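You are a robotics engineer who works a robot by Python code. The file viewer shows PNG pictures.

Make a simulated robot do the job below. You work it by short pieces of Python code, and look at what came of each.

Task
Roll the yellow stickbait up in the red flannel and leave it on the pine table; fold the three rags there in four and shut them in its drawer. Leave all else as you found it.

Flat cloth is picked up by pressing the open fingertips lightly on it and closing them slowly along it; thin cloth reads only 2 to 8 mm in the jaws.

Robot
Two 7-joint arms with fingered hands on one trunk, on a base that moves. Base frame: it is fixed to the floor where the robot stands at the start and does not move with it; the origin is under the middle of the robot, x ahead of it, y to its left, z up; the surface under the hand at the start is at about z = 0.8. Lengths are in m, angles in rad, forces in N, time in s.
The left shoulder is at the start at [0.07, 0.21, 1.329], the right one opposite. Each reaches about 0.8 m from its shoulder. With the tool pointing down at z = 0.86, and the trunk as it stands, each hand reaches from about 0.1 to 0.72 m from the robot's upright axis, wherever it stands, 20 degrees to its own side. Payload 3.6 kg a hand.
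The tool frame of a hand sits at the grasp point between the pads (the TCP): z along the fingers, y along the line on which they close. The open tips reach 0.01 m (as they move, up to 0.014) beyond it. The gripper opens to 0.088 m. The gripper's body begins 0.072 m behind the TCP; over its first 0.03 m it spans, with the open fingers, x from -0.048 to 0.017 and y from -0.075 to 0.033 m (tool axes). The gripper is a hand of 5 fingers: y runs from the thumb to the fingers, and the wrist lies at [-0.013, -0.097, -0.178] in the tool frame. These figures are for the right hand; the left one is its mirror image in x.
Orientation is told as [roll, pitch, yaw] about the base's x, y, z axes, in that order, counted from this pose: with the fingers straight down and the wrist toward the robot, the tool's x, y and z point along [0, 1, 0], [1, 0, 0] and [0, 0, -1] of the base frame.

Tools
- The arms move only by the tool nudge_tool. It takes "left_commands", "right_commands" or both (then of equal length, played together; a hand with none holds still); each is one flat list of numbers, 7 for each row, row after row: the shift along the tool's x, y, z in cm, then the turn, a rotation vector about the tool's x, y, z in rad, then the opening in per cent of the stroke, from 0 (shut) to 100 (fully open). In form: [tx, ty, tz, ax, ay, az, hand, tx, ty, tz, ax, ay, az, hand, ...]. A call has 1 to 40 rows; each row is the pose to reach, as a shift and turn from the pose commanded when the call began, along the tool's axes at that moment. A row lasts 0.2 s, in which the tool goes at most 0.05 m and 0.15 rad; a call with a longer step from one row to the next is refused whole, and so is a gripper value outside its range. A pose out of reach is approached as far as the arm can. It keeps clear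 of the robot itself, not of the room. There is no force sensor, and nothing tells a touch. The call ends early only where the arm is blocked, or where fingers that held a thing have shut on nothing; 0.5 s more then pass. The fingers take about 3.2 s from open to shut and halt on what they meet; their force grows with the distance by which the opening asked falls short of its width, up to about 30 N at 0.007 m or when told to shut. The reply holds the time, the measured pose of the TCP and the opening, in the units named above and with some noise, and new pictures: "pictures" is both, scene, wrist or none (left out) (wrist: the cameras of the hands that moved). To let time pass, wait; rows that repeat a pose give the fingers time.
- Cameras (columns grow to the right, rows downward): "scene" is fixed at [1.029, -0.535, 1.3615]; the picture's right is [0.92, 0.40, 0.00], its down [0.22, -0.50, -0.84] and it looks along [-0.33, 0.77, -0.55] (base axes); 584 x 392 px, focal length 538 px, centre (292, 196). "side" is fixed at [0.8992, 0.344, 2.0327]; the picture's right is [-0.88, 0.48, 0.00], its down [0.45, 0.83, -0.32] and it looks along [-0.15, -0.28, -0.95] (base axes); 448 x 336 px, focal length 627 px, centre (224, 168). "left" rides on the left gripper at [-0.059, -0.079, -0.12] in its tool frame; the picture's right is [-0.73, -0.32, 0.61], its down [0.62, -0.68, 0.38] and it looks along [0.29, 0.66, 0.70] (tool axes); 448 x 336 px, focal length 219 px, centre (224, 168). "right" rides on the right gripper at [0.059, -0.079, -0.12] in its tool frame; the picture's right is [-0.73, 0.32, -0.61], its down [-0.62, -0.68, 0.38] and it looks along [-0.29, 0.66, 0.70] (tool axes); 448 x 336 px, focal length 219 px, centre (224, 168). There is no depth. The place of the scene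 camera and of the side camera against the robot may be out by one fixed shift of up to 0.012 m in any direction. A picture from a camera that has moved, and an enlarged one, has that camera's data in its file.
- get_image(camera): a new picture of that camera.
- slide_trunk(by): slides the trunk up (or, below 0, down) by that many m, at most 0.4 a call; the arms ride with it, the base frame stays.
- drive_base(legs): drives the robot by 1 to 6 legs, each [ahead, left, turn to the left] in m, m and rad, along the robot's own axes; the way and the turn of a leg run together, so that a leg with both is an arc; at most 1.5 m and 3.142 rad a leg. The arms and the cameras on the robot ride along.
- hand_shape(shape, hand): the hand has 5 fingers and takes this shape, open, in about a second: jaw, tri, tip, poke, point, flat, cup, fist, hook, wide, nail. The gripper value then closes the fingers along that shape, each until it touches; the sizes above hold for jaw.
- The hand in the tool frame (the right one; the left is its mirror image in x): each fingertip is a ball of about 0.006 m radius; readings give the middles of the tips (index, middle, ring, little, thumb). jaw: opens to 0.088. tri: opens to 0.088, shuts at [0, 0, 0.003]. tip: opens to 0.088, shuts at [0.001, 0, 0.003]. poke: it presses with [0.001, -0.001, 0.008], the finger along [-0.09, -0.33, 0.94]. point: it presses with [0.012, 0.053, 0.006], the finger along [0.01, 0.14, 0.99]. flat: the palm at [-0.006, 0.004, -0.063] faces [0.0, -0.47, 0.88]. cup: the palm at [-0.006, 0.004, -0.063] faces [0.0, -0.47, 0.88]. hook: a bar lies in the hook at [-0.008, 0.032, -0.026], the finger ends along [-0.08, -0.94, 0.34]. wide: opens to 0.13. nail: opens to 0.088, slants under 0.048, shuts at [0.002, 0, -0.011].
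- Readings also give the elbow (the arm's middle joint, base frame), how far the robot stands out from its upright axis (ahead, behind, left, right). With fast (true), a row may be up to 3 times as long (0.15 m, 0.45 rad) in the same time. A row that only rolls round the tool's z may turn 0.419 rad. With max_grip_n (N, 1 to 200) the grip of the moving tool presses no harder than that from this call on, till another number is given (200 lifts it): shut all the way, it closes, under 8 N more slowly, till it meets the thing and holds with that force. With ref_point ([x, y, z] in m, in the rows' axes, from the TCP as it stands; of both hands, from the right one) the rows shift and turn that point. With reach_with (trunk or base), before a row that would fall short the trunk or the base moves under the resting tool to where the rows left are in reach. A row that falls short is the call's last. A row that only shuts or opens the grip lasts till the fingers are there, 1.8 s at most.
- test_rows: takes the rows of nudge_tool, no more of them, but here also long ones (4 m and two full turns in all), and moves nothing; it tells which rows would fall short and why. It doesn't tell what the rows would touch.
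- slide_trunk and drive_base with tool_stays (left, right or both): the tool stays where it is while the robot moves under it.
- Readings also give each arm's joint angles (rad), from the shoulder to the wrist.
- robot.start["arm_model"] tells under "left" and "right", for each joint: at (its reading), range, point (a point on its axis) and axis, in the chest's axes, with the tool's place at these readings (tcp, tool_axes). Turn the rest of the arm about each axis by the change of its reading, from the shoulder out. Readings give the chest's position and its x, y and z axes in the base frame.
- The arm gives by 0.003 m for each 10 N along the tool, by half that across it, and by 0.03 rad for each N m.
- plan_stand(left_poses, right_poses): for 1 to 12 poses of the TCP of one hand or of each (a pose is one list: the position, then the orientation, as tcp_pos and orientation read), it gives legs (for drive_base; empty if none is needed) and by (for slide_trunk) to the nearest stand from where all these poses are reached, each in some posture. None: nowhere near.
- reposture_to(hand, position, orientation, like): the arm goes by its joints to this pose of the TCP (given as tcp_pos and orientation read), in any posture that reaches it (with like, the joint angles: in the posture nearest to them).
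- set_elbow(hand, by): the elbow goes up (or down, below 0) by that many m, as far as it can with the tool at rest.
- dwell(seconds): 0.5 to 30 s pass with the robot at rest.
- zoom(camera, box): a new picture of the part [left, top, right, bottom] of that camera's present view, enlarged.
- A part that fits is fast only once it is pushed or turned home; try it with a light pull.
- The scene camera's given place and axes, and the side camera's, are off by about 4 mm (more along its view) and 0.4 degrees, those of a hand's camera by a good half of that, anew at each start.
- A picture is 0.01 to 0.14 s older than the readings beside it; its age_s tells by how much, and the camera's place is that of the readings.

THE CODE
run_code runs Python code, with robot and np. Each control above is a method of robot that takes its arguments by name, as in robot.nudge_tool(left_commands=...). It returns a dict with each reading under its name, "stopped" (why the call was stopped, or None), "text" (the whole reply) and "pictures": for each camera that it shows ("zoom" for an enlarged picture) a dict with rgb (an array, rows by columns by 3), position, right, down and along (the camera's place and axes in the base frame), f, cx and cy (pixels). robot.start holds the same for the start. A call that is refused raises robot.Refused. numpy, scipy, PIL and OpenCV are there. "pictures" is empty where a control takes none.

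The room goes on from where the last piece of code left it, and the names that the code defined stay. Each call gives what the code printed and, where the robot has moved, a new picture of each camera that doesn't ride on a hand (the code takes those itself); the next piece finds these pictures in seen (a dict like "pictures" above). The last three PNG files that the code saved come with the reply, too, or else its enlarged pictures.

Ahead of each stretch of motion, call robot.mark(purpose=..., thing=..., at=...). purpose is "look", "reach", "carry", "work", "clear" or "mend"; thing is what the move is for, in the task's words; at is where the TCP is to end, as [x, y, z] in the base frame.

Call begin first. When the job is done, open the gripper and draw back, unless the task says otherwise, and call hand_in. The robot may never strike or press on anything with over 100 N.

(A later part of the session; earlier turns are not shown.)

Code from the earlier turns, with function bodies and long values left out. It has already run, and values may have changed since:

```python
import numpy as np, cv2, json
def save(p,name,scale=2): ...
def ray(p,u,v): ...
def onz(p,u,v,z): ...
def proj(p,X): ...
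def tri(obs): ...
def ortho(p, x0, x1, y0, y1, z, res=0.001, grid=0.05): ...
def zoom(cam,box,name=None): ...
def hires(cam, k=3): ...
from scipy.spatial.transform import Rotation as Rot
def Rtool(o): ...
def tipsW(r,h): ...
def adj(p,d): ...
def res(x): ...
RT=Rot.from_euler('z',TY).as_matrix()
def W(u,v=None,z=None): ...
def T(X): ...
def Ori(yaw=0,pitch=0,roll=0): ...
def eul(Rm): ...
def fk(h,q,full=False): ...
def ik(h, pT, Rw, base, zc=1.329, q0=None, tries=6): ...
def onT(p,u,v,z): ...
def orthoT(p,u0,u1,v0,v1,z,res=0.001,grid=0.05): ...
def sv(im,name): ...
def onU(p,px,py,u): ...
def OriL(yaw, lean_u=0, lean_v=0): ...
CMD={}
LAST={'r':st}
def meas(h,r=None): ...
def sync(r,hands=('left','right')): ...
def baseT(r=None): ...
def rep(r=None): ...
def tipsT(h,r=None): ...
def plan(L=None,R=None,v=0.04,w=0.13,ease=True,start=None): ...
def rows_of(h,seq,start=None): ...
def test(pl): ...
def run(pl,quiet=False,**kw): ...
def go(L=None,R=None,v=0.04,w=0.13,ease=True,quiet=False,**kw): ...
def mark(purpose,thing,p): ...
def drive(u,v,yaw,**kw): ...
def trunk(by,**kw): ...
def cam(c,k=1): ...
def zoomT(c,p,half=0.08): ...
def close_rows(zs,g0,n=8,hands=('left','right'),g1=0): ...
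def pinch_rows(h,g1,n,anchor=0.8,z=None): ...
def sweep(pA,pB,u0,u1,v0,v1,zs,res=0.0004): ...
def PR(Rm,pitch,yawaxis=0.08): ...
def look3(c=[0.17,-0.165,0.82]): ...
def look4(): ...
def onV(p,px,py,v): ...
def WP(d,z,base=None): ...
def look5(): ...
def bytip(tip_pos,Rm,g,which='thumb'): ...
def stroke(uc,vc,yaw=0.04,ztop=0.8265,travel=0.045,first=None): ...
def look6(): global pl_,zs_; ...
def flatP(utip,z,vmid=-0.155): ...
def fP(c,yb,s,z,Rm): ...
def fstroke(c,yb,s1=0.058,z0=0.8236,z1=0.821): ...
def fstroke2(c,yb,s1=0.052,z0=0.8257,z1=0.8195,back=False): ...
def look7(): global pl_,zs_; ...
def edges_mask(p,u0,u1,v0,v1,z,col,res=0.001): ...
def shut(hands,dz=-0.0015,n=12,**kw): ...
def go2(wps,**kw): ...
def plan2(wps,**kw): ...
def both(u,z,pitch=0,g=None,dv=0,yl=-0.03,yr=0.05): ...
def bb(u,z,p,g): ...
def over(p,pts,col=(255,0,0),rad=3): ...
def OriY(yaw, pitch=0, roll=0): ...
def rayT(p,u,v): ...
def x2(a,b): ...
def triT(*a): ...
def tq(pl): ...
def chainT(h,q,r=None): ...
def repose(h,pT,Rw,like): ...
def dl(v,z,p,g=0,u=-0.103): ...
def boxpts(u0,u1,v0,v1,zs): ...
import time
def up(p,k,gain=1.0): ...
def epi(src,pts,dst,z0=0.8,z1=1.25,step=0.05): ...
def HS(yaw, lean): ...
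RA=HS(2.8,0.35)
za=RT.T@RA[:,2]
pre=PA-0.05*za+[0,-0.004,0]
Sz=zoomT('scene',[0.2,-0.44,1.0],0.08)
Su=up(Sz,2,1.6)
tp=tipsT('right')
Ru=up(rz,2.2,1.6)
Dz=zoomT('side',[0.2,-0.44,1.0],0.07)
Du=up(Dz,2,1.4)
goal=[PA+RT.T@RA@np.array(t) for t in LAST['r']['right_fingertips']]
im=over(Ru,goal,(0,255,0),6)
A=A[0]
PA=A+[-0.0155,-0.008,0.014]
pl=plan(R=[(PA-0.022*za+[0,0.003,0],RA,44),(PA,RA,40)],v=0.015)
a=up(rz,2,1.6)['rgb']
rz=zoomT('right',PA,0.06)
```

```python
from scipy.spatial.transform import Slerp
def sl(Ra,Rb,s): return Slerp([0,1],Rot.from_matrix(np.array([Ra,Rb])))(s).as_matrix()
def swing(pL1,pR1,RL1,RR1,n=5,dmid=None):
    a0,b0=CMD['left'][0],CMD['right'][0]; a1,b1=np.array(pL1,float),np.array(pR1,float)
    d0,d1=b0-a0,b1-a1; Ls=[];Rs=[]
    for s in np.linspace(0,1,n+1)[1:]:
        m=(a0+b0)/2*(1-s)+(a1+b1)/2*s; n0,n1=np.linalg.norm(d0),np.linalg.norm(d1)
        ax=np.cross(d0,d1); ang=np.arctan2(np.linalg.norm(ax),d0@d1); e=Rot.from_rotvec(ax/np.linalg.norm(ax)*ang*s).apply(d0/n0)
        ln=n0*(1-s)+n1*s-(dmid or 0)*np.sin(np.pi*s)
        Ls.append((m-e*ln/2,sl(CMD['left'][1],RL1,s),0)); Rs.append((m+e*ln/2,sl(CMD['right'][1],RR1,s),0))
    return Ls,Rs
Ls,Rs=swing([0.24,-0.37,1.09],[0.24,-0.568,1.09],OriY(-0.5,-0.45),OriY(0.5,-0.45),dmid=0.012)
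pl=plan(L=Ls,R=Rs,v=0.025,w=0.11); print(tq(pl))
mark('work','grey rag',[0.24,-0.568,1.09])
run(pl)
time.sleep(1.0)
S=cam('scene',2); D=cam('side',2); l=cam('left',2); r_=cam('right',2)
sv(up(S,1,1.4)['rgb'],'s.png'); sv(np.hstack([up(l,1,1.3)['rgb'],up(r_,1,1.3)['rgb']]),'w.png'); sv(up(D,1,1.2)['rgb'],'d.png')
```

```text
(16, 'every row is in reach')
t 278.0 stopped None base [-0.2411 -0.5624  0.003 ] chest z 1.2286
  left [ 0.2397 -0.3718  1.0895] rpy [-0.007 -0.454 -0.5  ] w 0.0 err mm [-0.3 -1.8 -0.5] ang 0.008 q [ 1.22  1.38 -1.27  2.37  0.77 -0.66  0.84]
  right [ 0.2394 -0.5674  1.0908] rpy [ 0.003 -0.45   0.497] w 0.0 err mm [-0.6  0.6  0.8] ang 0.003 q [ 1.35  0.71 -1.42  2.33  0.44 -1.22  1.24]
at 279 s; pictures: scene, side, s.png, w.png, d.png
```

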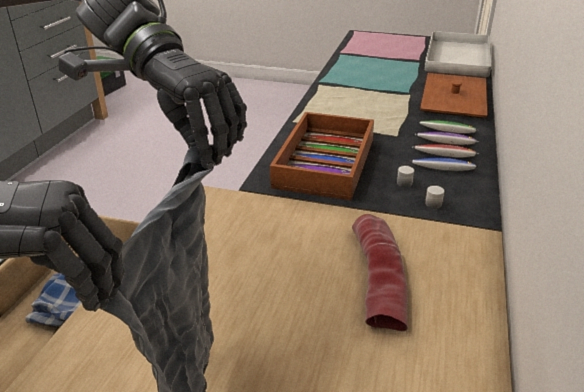

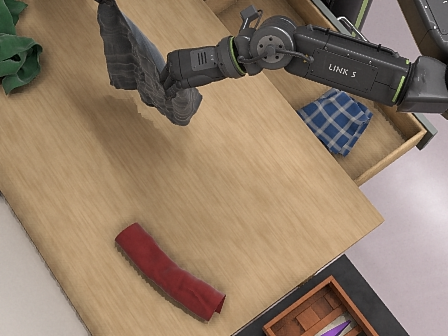

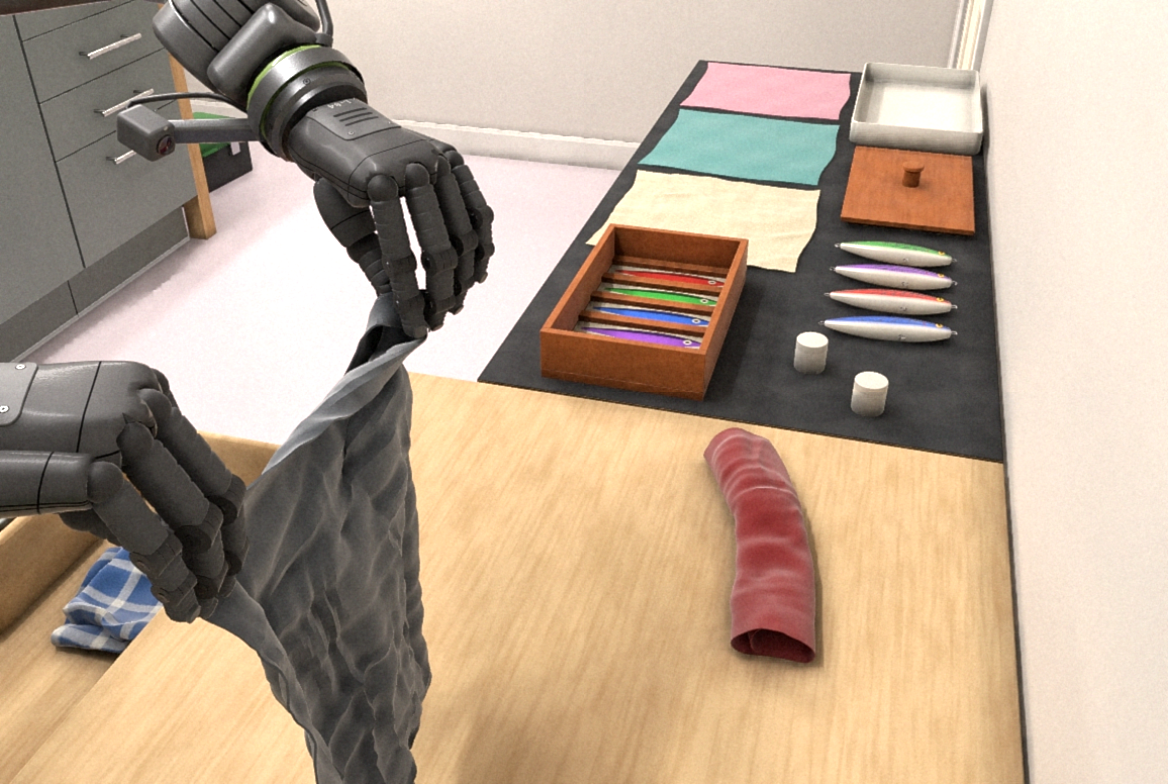

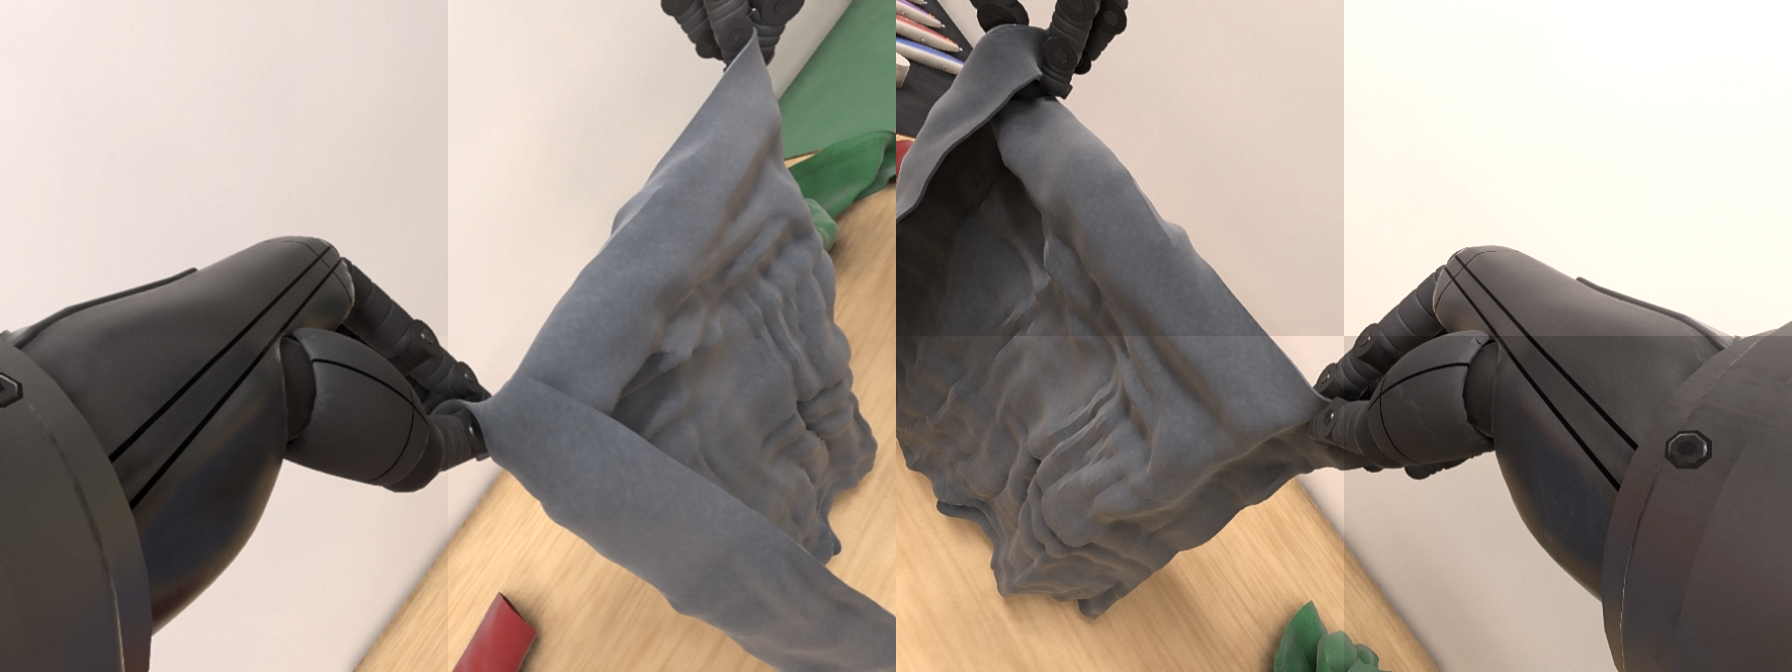

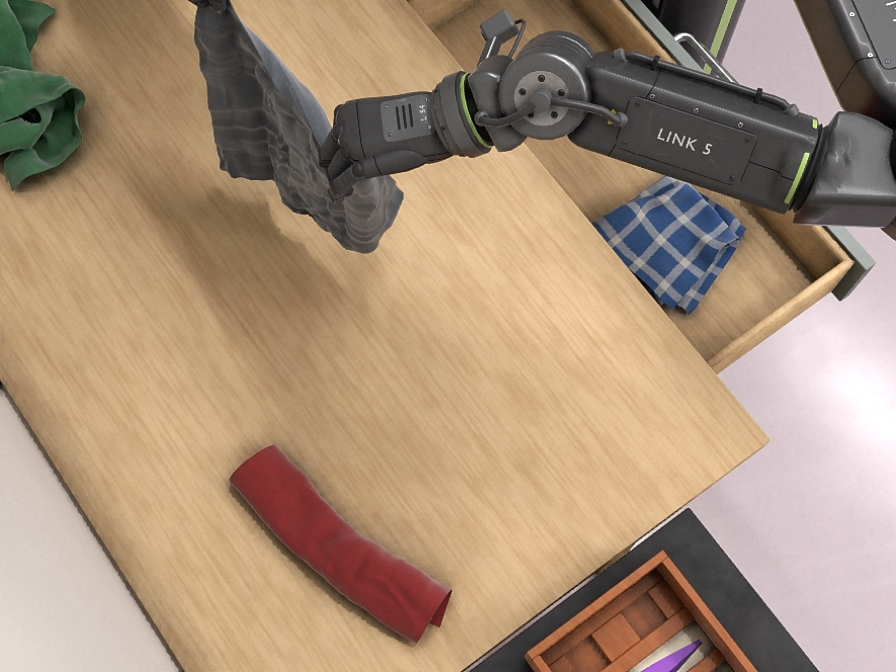

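```python
def HSL(yaw,lean):
    a=np.array([np.cos(yaw)*np.cos(lean),np.sin(yaw)*np.cos(lean),-np.sin(lean)]); y=-np.cross(np.array([np.cos(yaw),np.sin(yaw),0]),[0,0,1]); x=np.cross(y,a)
    return RT@np.array([x,y,a]).T
RLh=HSL(-1.5,0.4)
print(Rot.from_matrix(CMD['left'][1].T@RLh).magnitude())
Ls,Rs=swing([0.27,-0.455,0.997],[0.27,-0.47,1.2],RLh,OriY(0.5,-0.6),dmid=0.008)
pl=plan(L=Ls,R=Rs,v=0.025,w=0.11); print(tq(pl))
b=baseT(); print(ik('left',Ls[-1][0],RLh,b,1.229),ik('right',Rs[-1][0],Rs[-1][1],b,1.229))
```

```text
1.238464575562809
(13, 'every row is in reach')
(np.float64(0.0), array([ 0.67,  1.05, -1.06,  1.97,  1.  , -0.2 ,  1.41]), 0.54, array([-0.05, -0.1 ,  1.1 ])) (np.float64(0.0), array([ 1.77,  0.38, -1.56,  2.06,  0.55, -1.2 ,  1.45]), 0.22, array([ 0.12, -0.86,  1.29]))
at 279 s; pictures: scene, side
```

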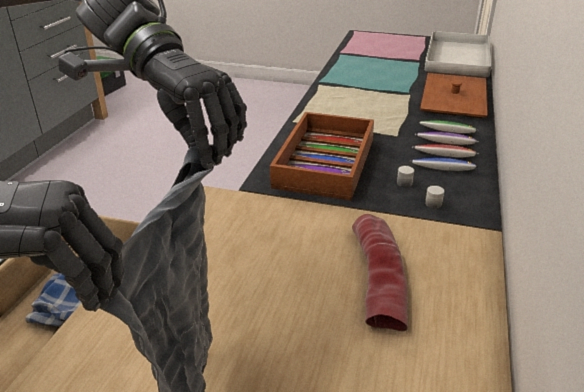

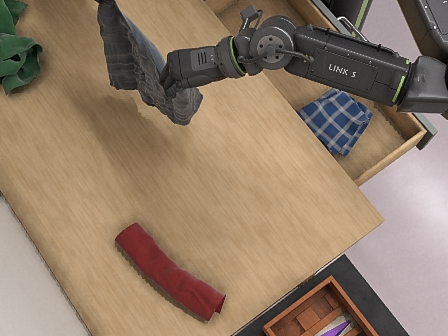

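```python
RLh=HSL(-1.2,0.45)
Ls,Rs=swing([0.27,-0.45,0.997],[0.27,-0.465,1.2],RLh,OriY(0.5,-0.6),dmid=0.008)
pl=plan(L=Ls,R=Rs,v=0.025,w=0.11); print(tq(pl))
mark('work','grey rag',[0.27,-0.45,0.997])
run(pl)
a=up(cam('left',2),1,1.4)['rgb']
run({'left':[[CMD['left'][0],RLh,45]]})
time.sleep(1.0)
S=cam('scene',2); l=cam('left',2); Dz=zoomT('side',[0.27,-0.45,1.0],0.12)
sv(up(S,1,1.4)['rgb'],'s.png'); sv(np.hstack([a,up(l,1,1.4)['rgb']]),'w.png'); sv(up(Dz,2,1.3)['rgb'],'d.png')
```

```text
(14, 'every row is in reach')
t 282.7 stopped None base [-0.2411 -0.5624  0.003 ] chest z 1.2282
  left [ 0.2692 -0.4497  1.0012] rpy [-1.133 -0.007  0.366] w 0.0 err mm [-0.8  0.3  4.2] ang 0.015 q [ 0.53  1.03 -0.96  2.17  0.08 -0.57  2.28]
  right [ 0.2703 -0.4654  1.1962] rpy [-0.002 -0.595  0.501] w 0.0 err mm [ 0.3 -0.4 -3.8] ang 0.005 q [ 1.66  0.37 -1.45  2.06  0.52 -1.27  1.36]
t 283.9 stopped None base [-0.2411 -0.5624  0.003 ] chest z 1.2282
  left [ 0.2696 -0.4494  0.9967] rpy [-1.122 -0.003  0.366] w 0.0386 err mm [-0.4  0.6 -0.3] ang 0.006 q [ 0.53  1.02 -0.96  2.17  0.09 -0.58  2.28]
  right [ 0.2698 -0.4658  1.1993] rpy [ 0.002 -0.595  0.499] w 0.0 err mm [-0.2 -0.8 -0.7] ang 0.005 q [ 1.67  0.37 -1.45  2.06  0.53 -1.27  1.36]
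at 285 s; pictures: scene, side, s.png, w.png, d.png
```

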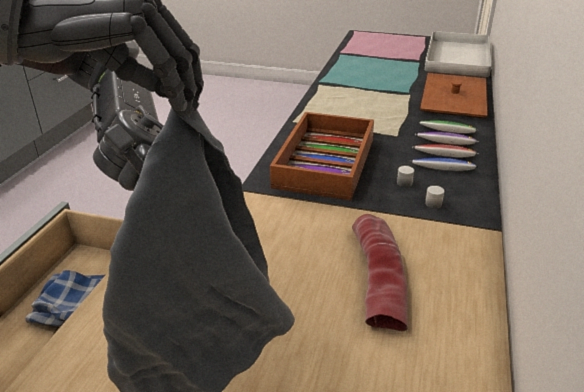

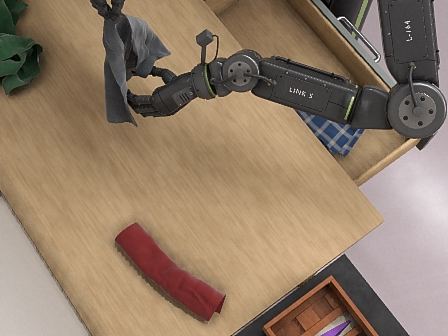

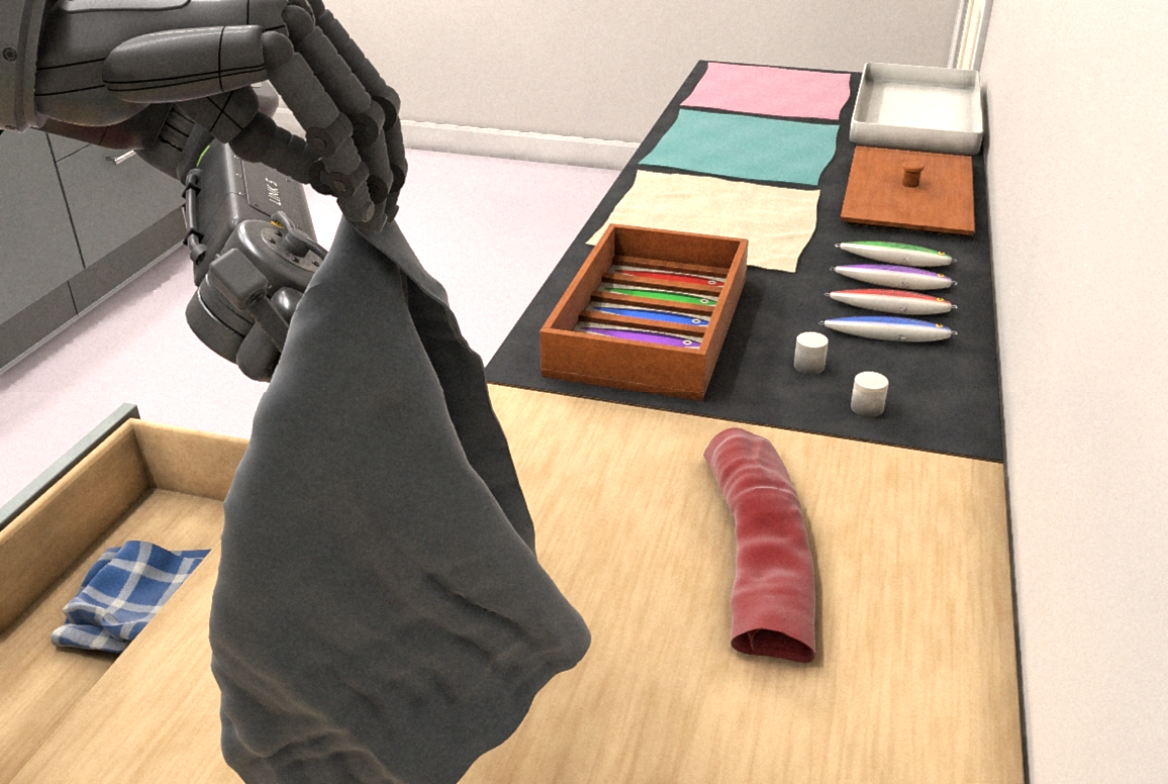

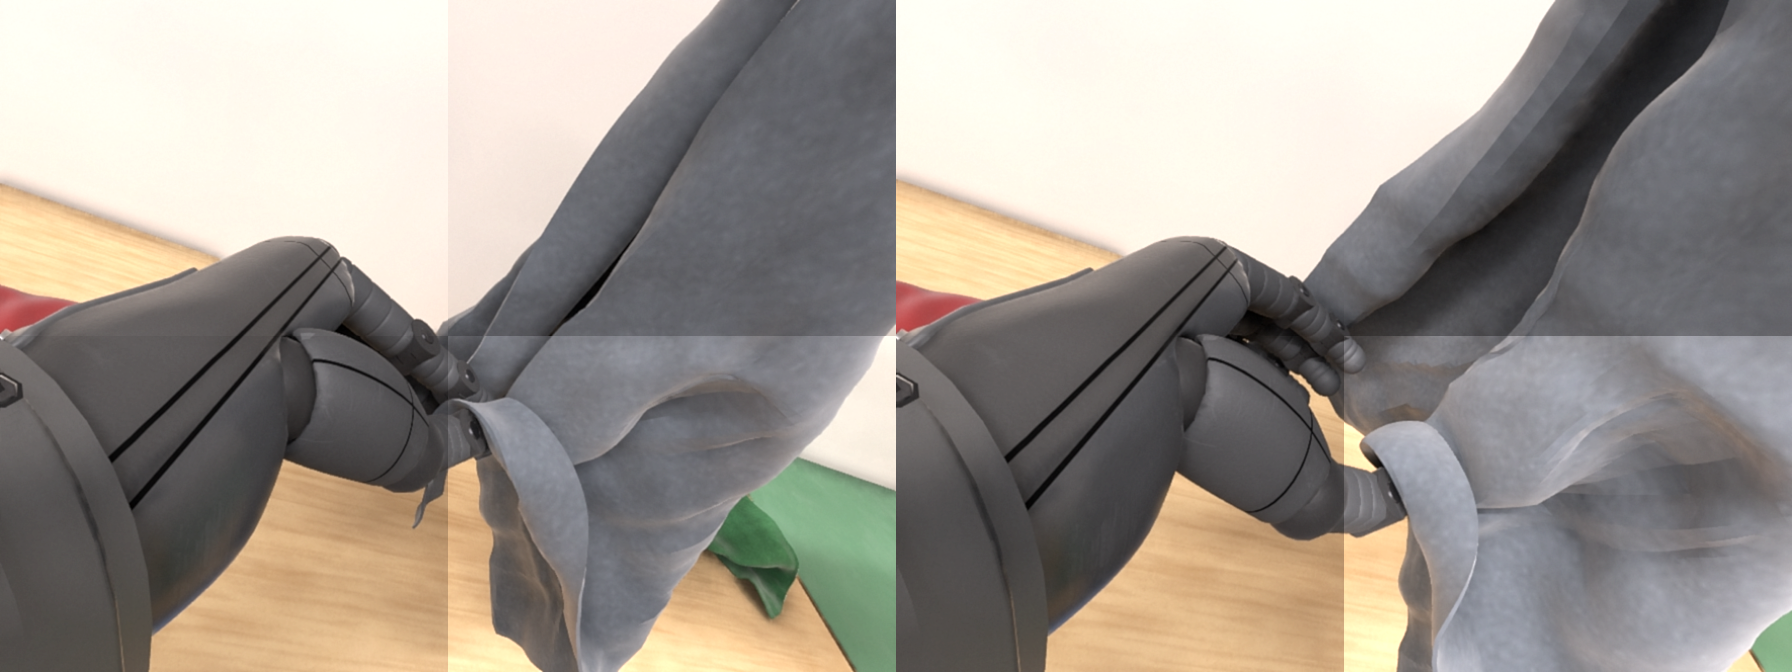

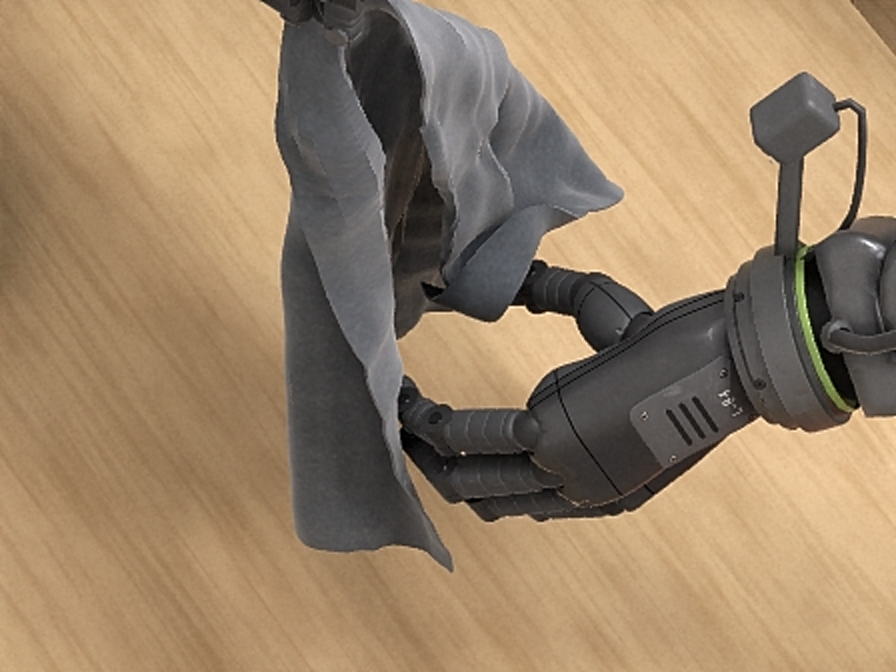

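```python
zl=RT.T@RLh[:,2]
mark('clear','grey rag',CMD['left'][0]-0.055*zl)
go(L=[(CMD['left'][0]-0.055*zl+[0,0,-0.015],RLh,45)],v=0.02)
time.sleep(1.5)
l=cam('left',2); Dz=zoomT('side',[0.27,-0.45,1.0],0.10)
Lu=up(l,1.2,1.3); Du=up(Dz,2.2,1.3)
sv(Lu['rgb'],'w.png'); sv(Du['rgb'],'d.png')
```

```text
t 286.5 stopped None base [-0.2411 -0.5624  0.003 ] chest z 1.2282
  left [ 0.2517 -0.4035  1.0052] rpy [-1.122 -0.003  0.366] w 0.0386 err mm [-0.4  0.3 -0.7] ang 0.006 q [ 0.44  1.2  -0.88  2.22  0.09 -0.46  2.34]
  right [ 0.2697 -0.4656  1.199 ] rpy [ 0.002 -0.595  0.499] w 0.0 err mm [-0.3 -0.6 -1. ] ang 0.005 q [ 1.67  0.37 -1.45  2.06  0.53 -1.27  1.36]
at 288 s; pictures: scene, side, w.png, d.png
```

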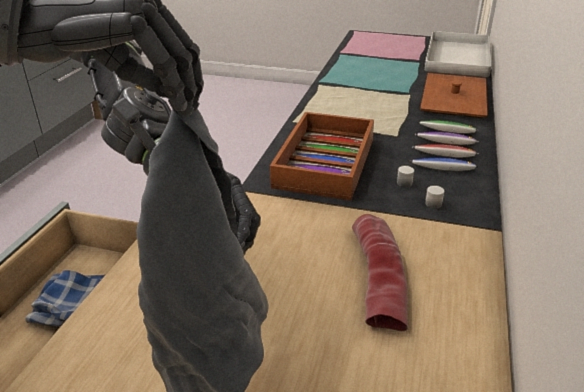

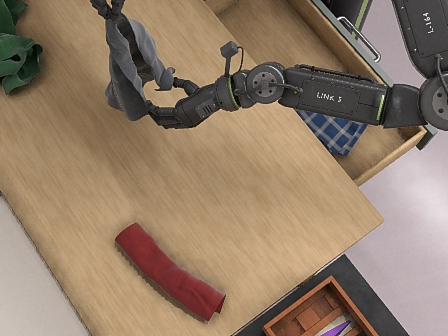

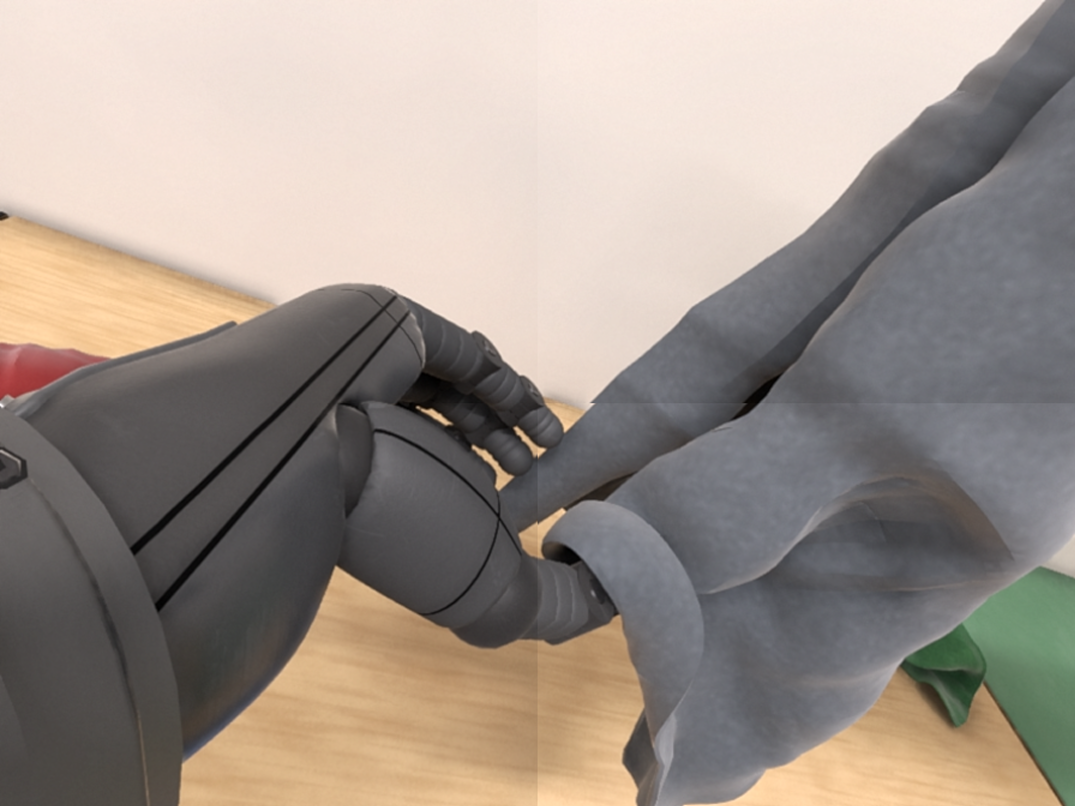

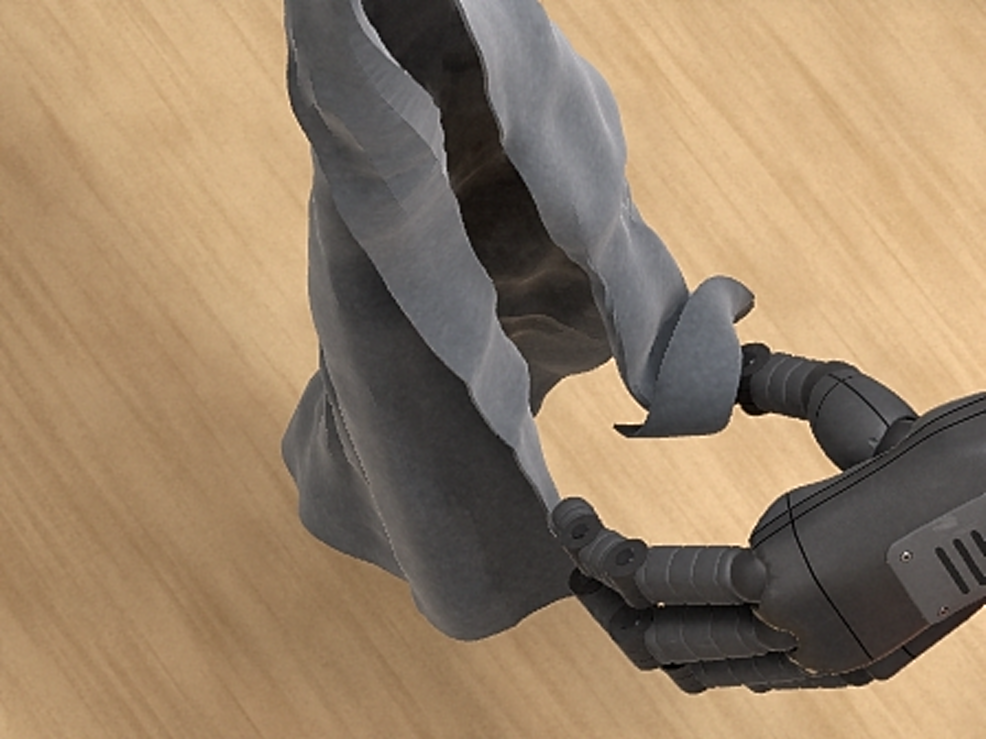

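```python
p=CMD['left'][0]
mark('clear','grey rag',p+[-0.012,0.035,-0.04])
go(L=[(p+[-0.002,0.008,-0.03],RLh,45),(p+[-0.012,0.035,-0.04],RLh,45)],v=0.018)
time.sleep(2.0)
l=cam('left',2); Dz=zoomT('side',[0.27,-0.44,0.99],0.10)
Lu=up(l,1.2,1.3); Du=up(Dz,2.2,1.3)
sv(Lu['rgb'],'w.png'); sv(Du['rgb'],'d.png')
```

```text
t 289.6 stopped None base [-0.2411 -0.5624  0.003 ] chest z 1.2282
  left [ 0.2398 -0.3682  0.9649] rpy [-1.122 -0.003  0.366] w 0.0386 err mm [-0.2  0.7 -1. ] ang 0.006 q [ 0.18  1.23 -0.72  2.13 -0.1  -0.29  2.46]
  right [ 0.2697 -0.4657  1.199 ] rpy [ 0.002 -0.595  0.499] w 0.0 err mm [-0.3 -0.7 -1. ] ang 0.005 q [ 1.67  0.37 -1.45  2.06  0.53 -1.27  1.36]
at 292 s; pictures: scene, side, w.png, d.png
```

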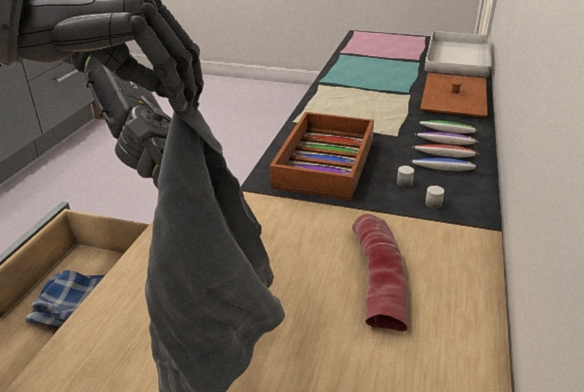

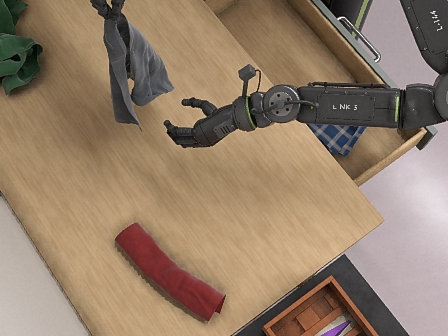

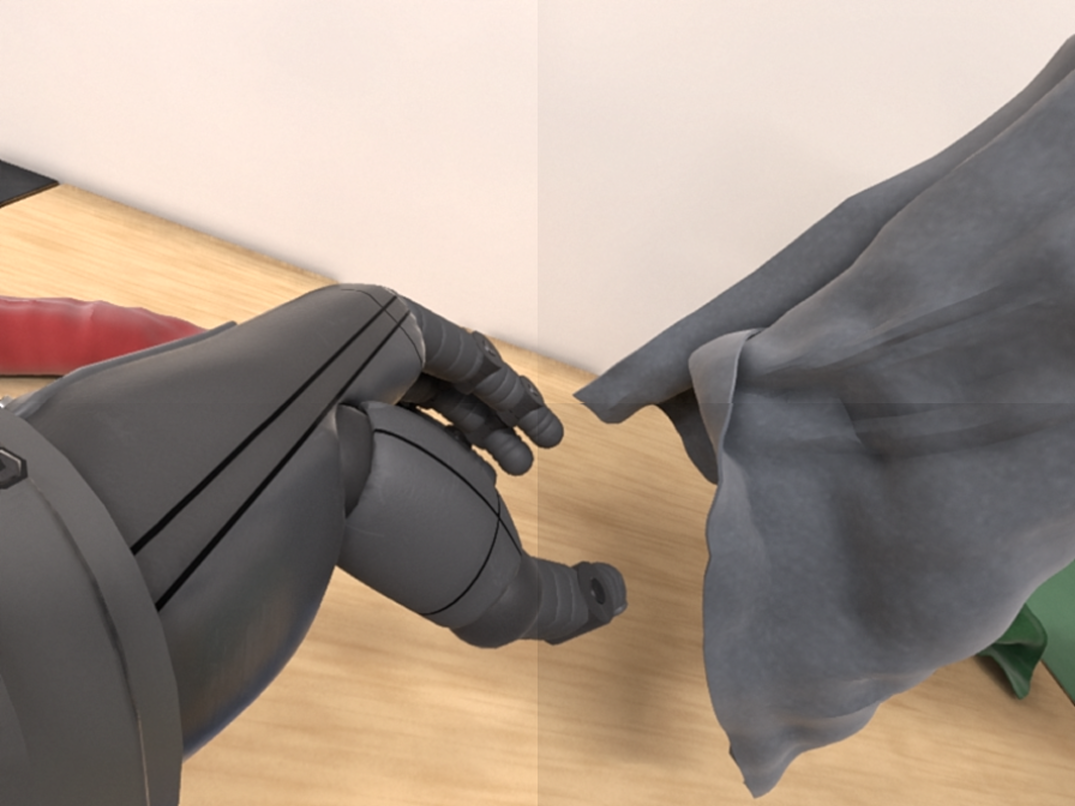

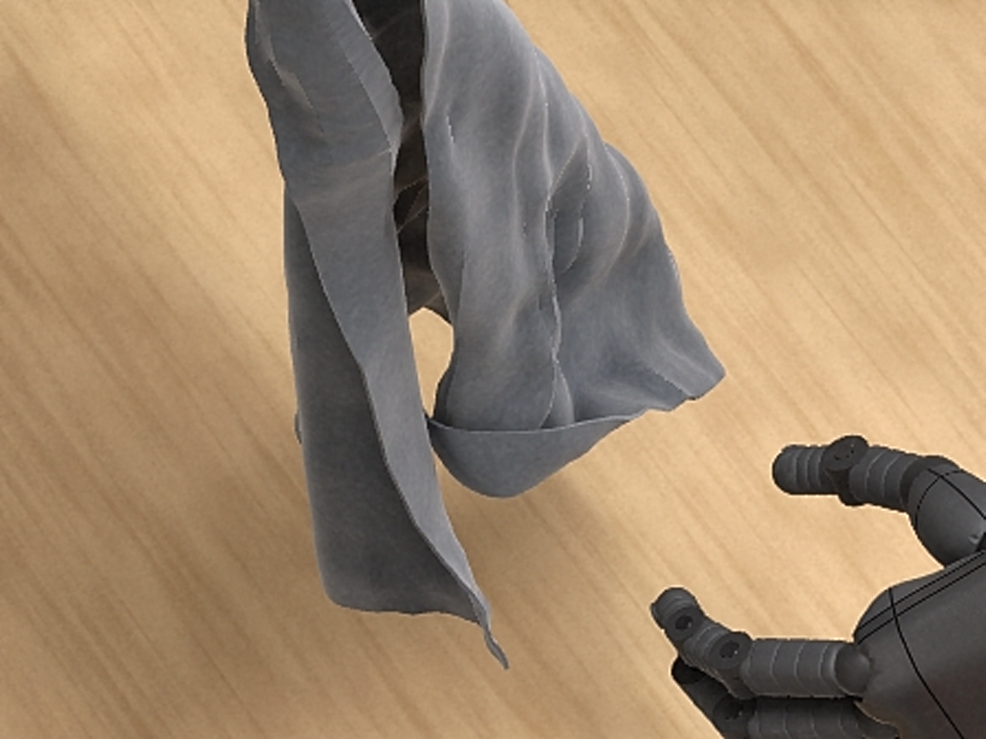

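```python
print('D',triT((Du,507,668),(Lu,575,396)))
print('hem kink',triT((Du,487,625),(Lu,612,423)))
print('C1',triT((Du,428,418),(Lu,765,329)))
print('cuff low',triT((Du,505,496),(Lu,690,365)))
print('side fold',triT((Du,724,375),(Lu,757,797)))
lz=zoomT('left',[0.29,-0.42,0.99],0.065); Lz=up(lz,2.2,1.4)
sv(epi(Du,[(507,668),(487,625),(330,597),(410,612),(370,400)],Lz,0.9,1.1,0.02),'w.png')
sz=zoomT('scene',[0.29,-0.42,0.99],0.08); Sz2=up(sz,1.7,1.8)
sv(epi(Du,[(507,668),(487,625),(330,597),(410,612),(370,400)],Sz2,0.9,1.1,0.02),'s.png')
```

```text
D (array([ 0.3107, -0.3829,  0.9549]), [array([-2.8, -5.6]), array([-4. , -0.2])])
hem kink (array([ 0.3071, -0.4005,  0.9501]), [array([ -4.8, -11. ]), array([-7.7, -0.6])])
C1 (array([ 0.2961, -0.4271,  1.0171]), [array([-0.1, -1.5]), array([-1. , -0.1])])
cuff low (array([ 0.2888, -0.4064,  0.9973]), [array([-1.1, -4.5]), array([-3.5, -0.3])])
side fold (array([ 0.1964, -0.4495,  0.9122]), [array([  1. , -39.8]), array([-37.4, -22.5])])
at 295 s; pictures: w.png, s.png
```

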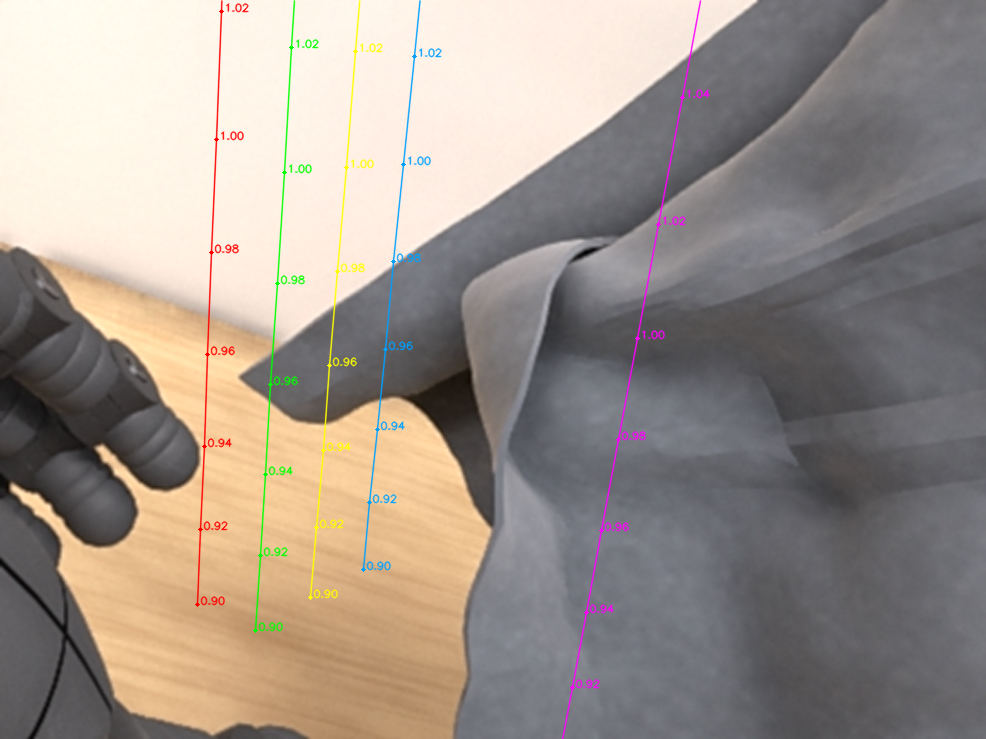

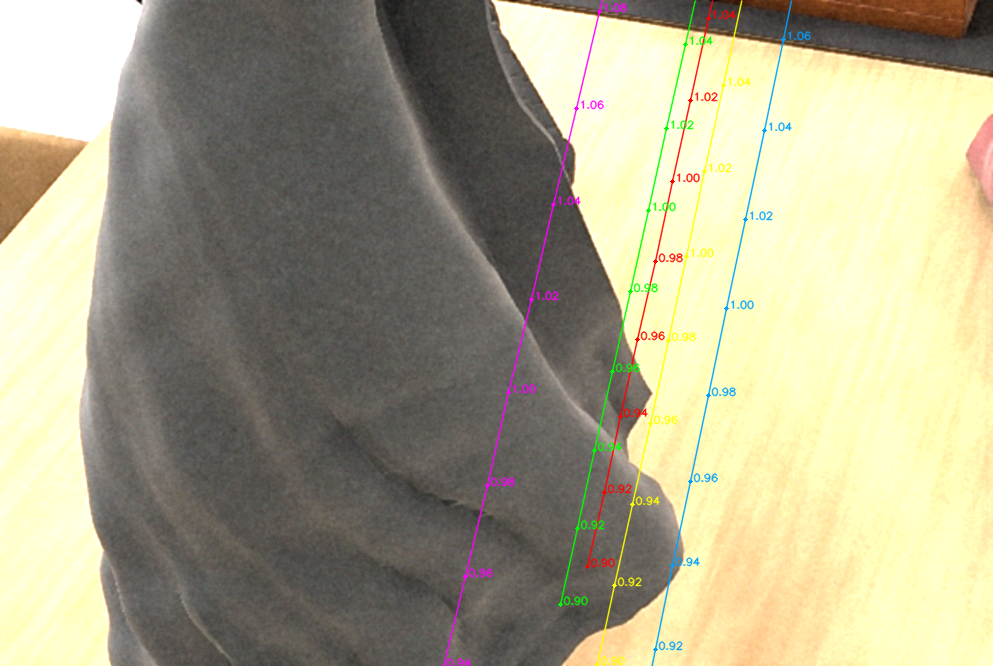

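```python
RD=HSL(-1.25,0.35); zd=RT.T@RD[:,2]
PD=np.array([0.312,-0.404,0.969]); pre=PD-0.045*zd
mark('reach','grey rag',PD)
pl=plan(L=[(np.array([0.27,-0.358,0.976]),RD,42),(pre,RD,40)],v=0.025); print(tq(pl)); run(pl)
def fix(c1,c2,P,h=0.06,k=2,g=1.4):
    a=up(zoomT(c1,P,h),k,g); b=up(zoomT(c2,P,h),k,g)
    H=max(a['rgb'].shape[0],b['rgb'].shape[0]); pad=lambda im: np.pad(im,((0,H-im.shape[0]),(0,0),(0,0)))
    sv(np.hstack([pad(over(a,[P],(0,255,0),5)),pad(over(b,[P],(0,255,0),5))]),'fix.png'); print('second starts at',a['rgb'].shape[1]); return a,b
a,b=fix('left','side',[0.314,-0.388,0.955])
```

```text
(5, 'every row is in reach')
t 296.3 stopped None base [-0.2411 -0.5624  0.003 ] chest z 1.2282
  left [ 0.2984 -0.3633  0.9836] rpy [-1.224 -0.002  0.319] w 0.0353 err mm [-0.3  0.6 -0.8] ang 0.004 q [ 0.5   1.16 -0.93  1.91  0.05 -0.1   2.42]
  right [ 0.2698 -0.4657  1.199 ] rpy [ 0.002 -0.595  0.499] w 0.0 err mm [-0.2 -0.7 -1. ] ang 0.005 q [ 1.67  0.37 -1.45  2.06  0.53 -1.27  1.36]
second starts at 896
at 296 s; pictures: scene, side, fix.png
```

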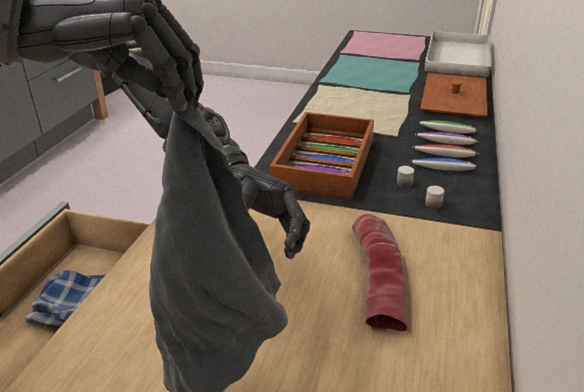

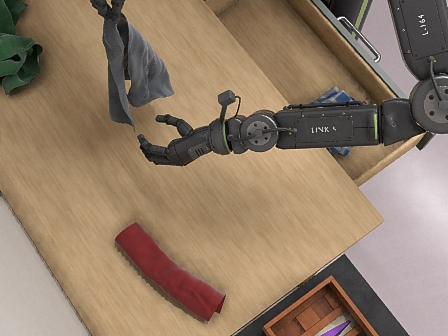

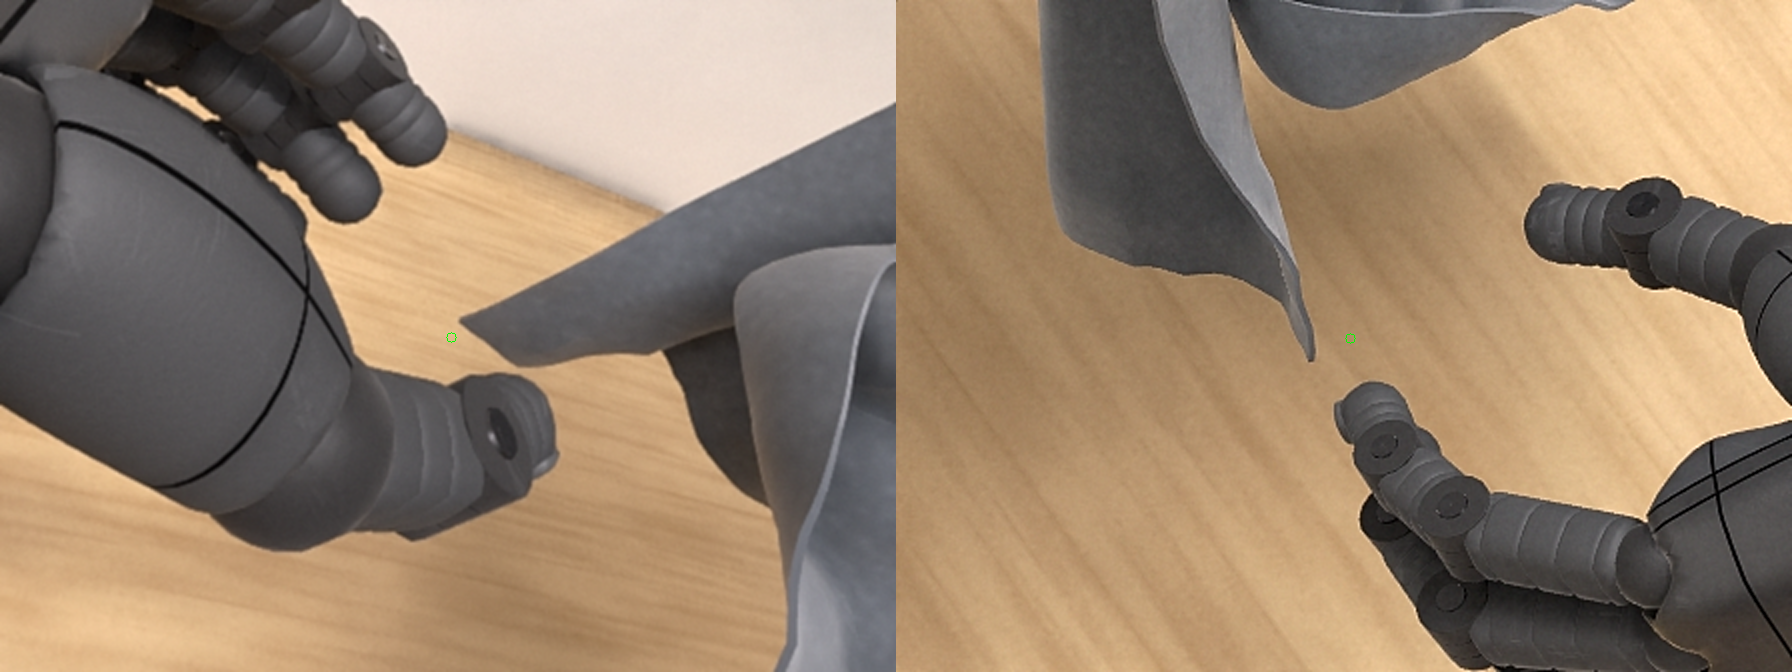

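```python
Dp=triT((a,461,320),(b,1312-896,360)); print(Dp, triT((a,520,366),(b,1283-896,300)))
Dp=Dp[0]; PD=Dp+[-0.003,-0.021,0.009]; print(PD)
go(L=[(PD-0.025*zd+[0.004,0,0],RD,40),(PD,RD,38)],v=0.014)
a,b=fix('left','side',PD); im1=a['rgb']
run({'left':[[PD,RD,0]]},max_grip_n=20)
a,b=fix('left','side',PD); sv(im1,'w.png'); print(LAST['r']['left_fingertips'], np.linalg.norm(CMD['left'][0]-CMD['right'][0]))
```

```text
(array([ 0.3212, -0.3909,  0.9526]), [array([-6.5, -1.4]), array([-2.1, -6.7])]) (array([ 0.3185, -0.4058,  0.9486]), [array([-7.9, -2. ]), array([-2. , -8.4])])
[ 0.3182 -0.4119  0.9616]
t 298.2 stopped None base [-0.2411 -0.5624  0.003 ] chest z 1.229
  left [ 0.3179 -0.4114  0.961 ] rpy [-1.222 -0.004  0.321] w 0.0337 err mm [-0.3  0.5 -0.6] ang 0.004 q [ 0.58  1.   -1.02  1.84 -0.05 -0.18  2.45]
  right [ 0.2697 -0.4657  1.199 ] rpy [ 0.002 -0.595  0.499] w 0.0 err mm [-0.3 -0.7 -1. ] ang 0.005 q [ 1.67  0.37 -1.45  2.06  0.53 -1.27  1.36]
second starts at 896
t 300.3 stopped None base [-0.2411 -0.5624  0.003 ] chest z 1.229
  left [ 0.3178 -0.4114  0.9612] rpy [-1.222 -0.002  0.321] w 0.0 err mm [-0.4  0.5 -0.4] ang 0.002 q [ 0.58  1.   -1.02  1.84 -0.05 -0.18  2.45]
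  right [ 0.2698 -0.4657  1.1989] rpy [ 0.002 -0.595  0.499] w 0.0 err mm [-0.2 -0.7 -1.1] ang 0.005 q [ 1.67  0.37 -1.45  2.06  0.53 -1.27  1.36]
second starts at 896
[[-0.0058, 0.0023, 0.0032], [0.0096, -0.0028, 0.0033], [0.0221, -0.0014, -0.0003], [0.0362, 0.0001, -0.0101], [-0.0001, -0.0072, 0.0035]] 0.248989322446517
at 300 s; pictures: scene, side, fix.png, w.png
```

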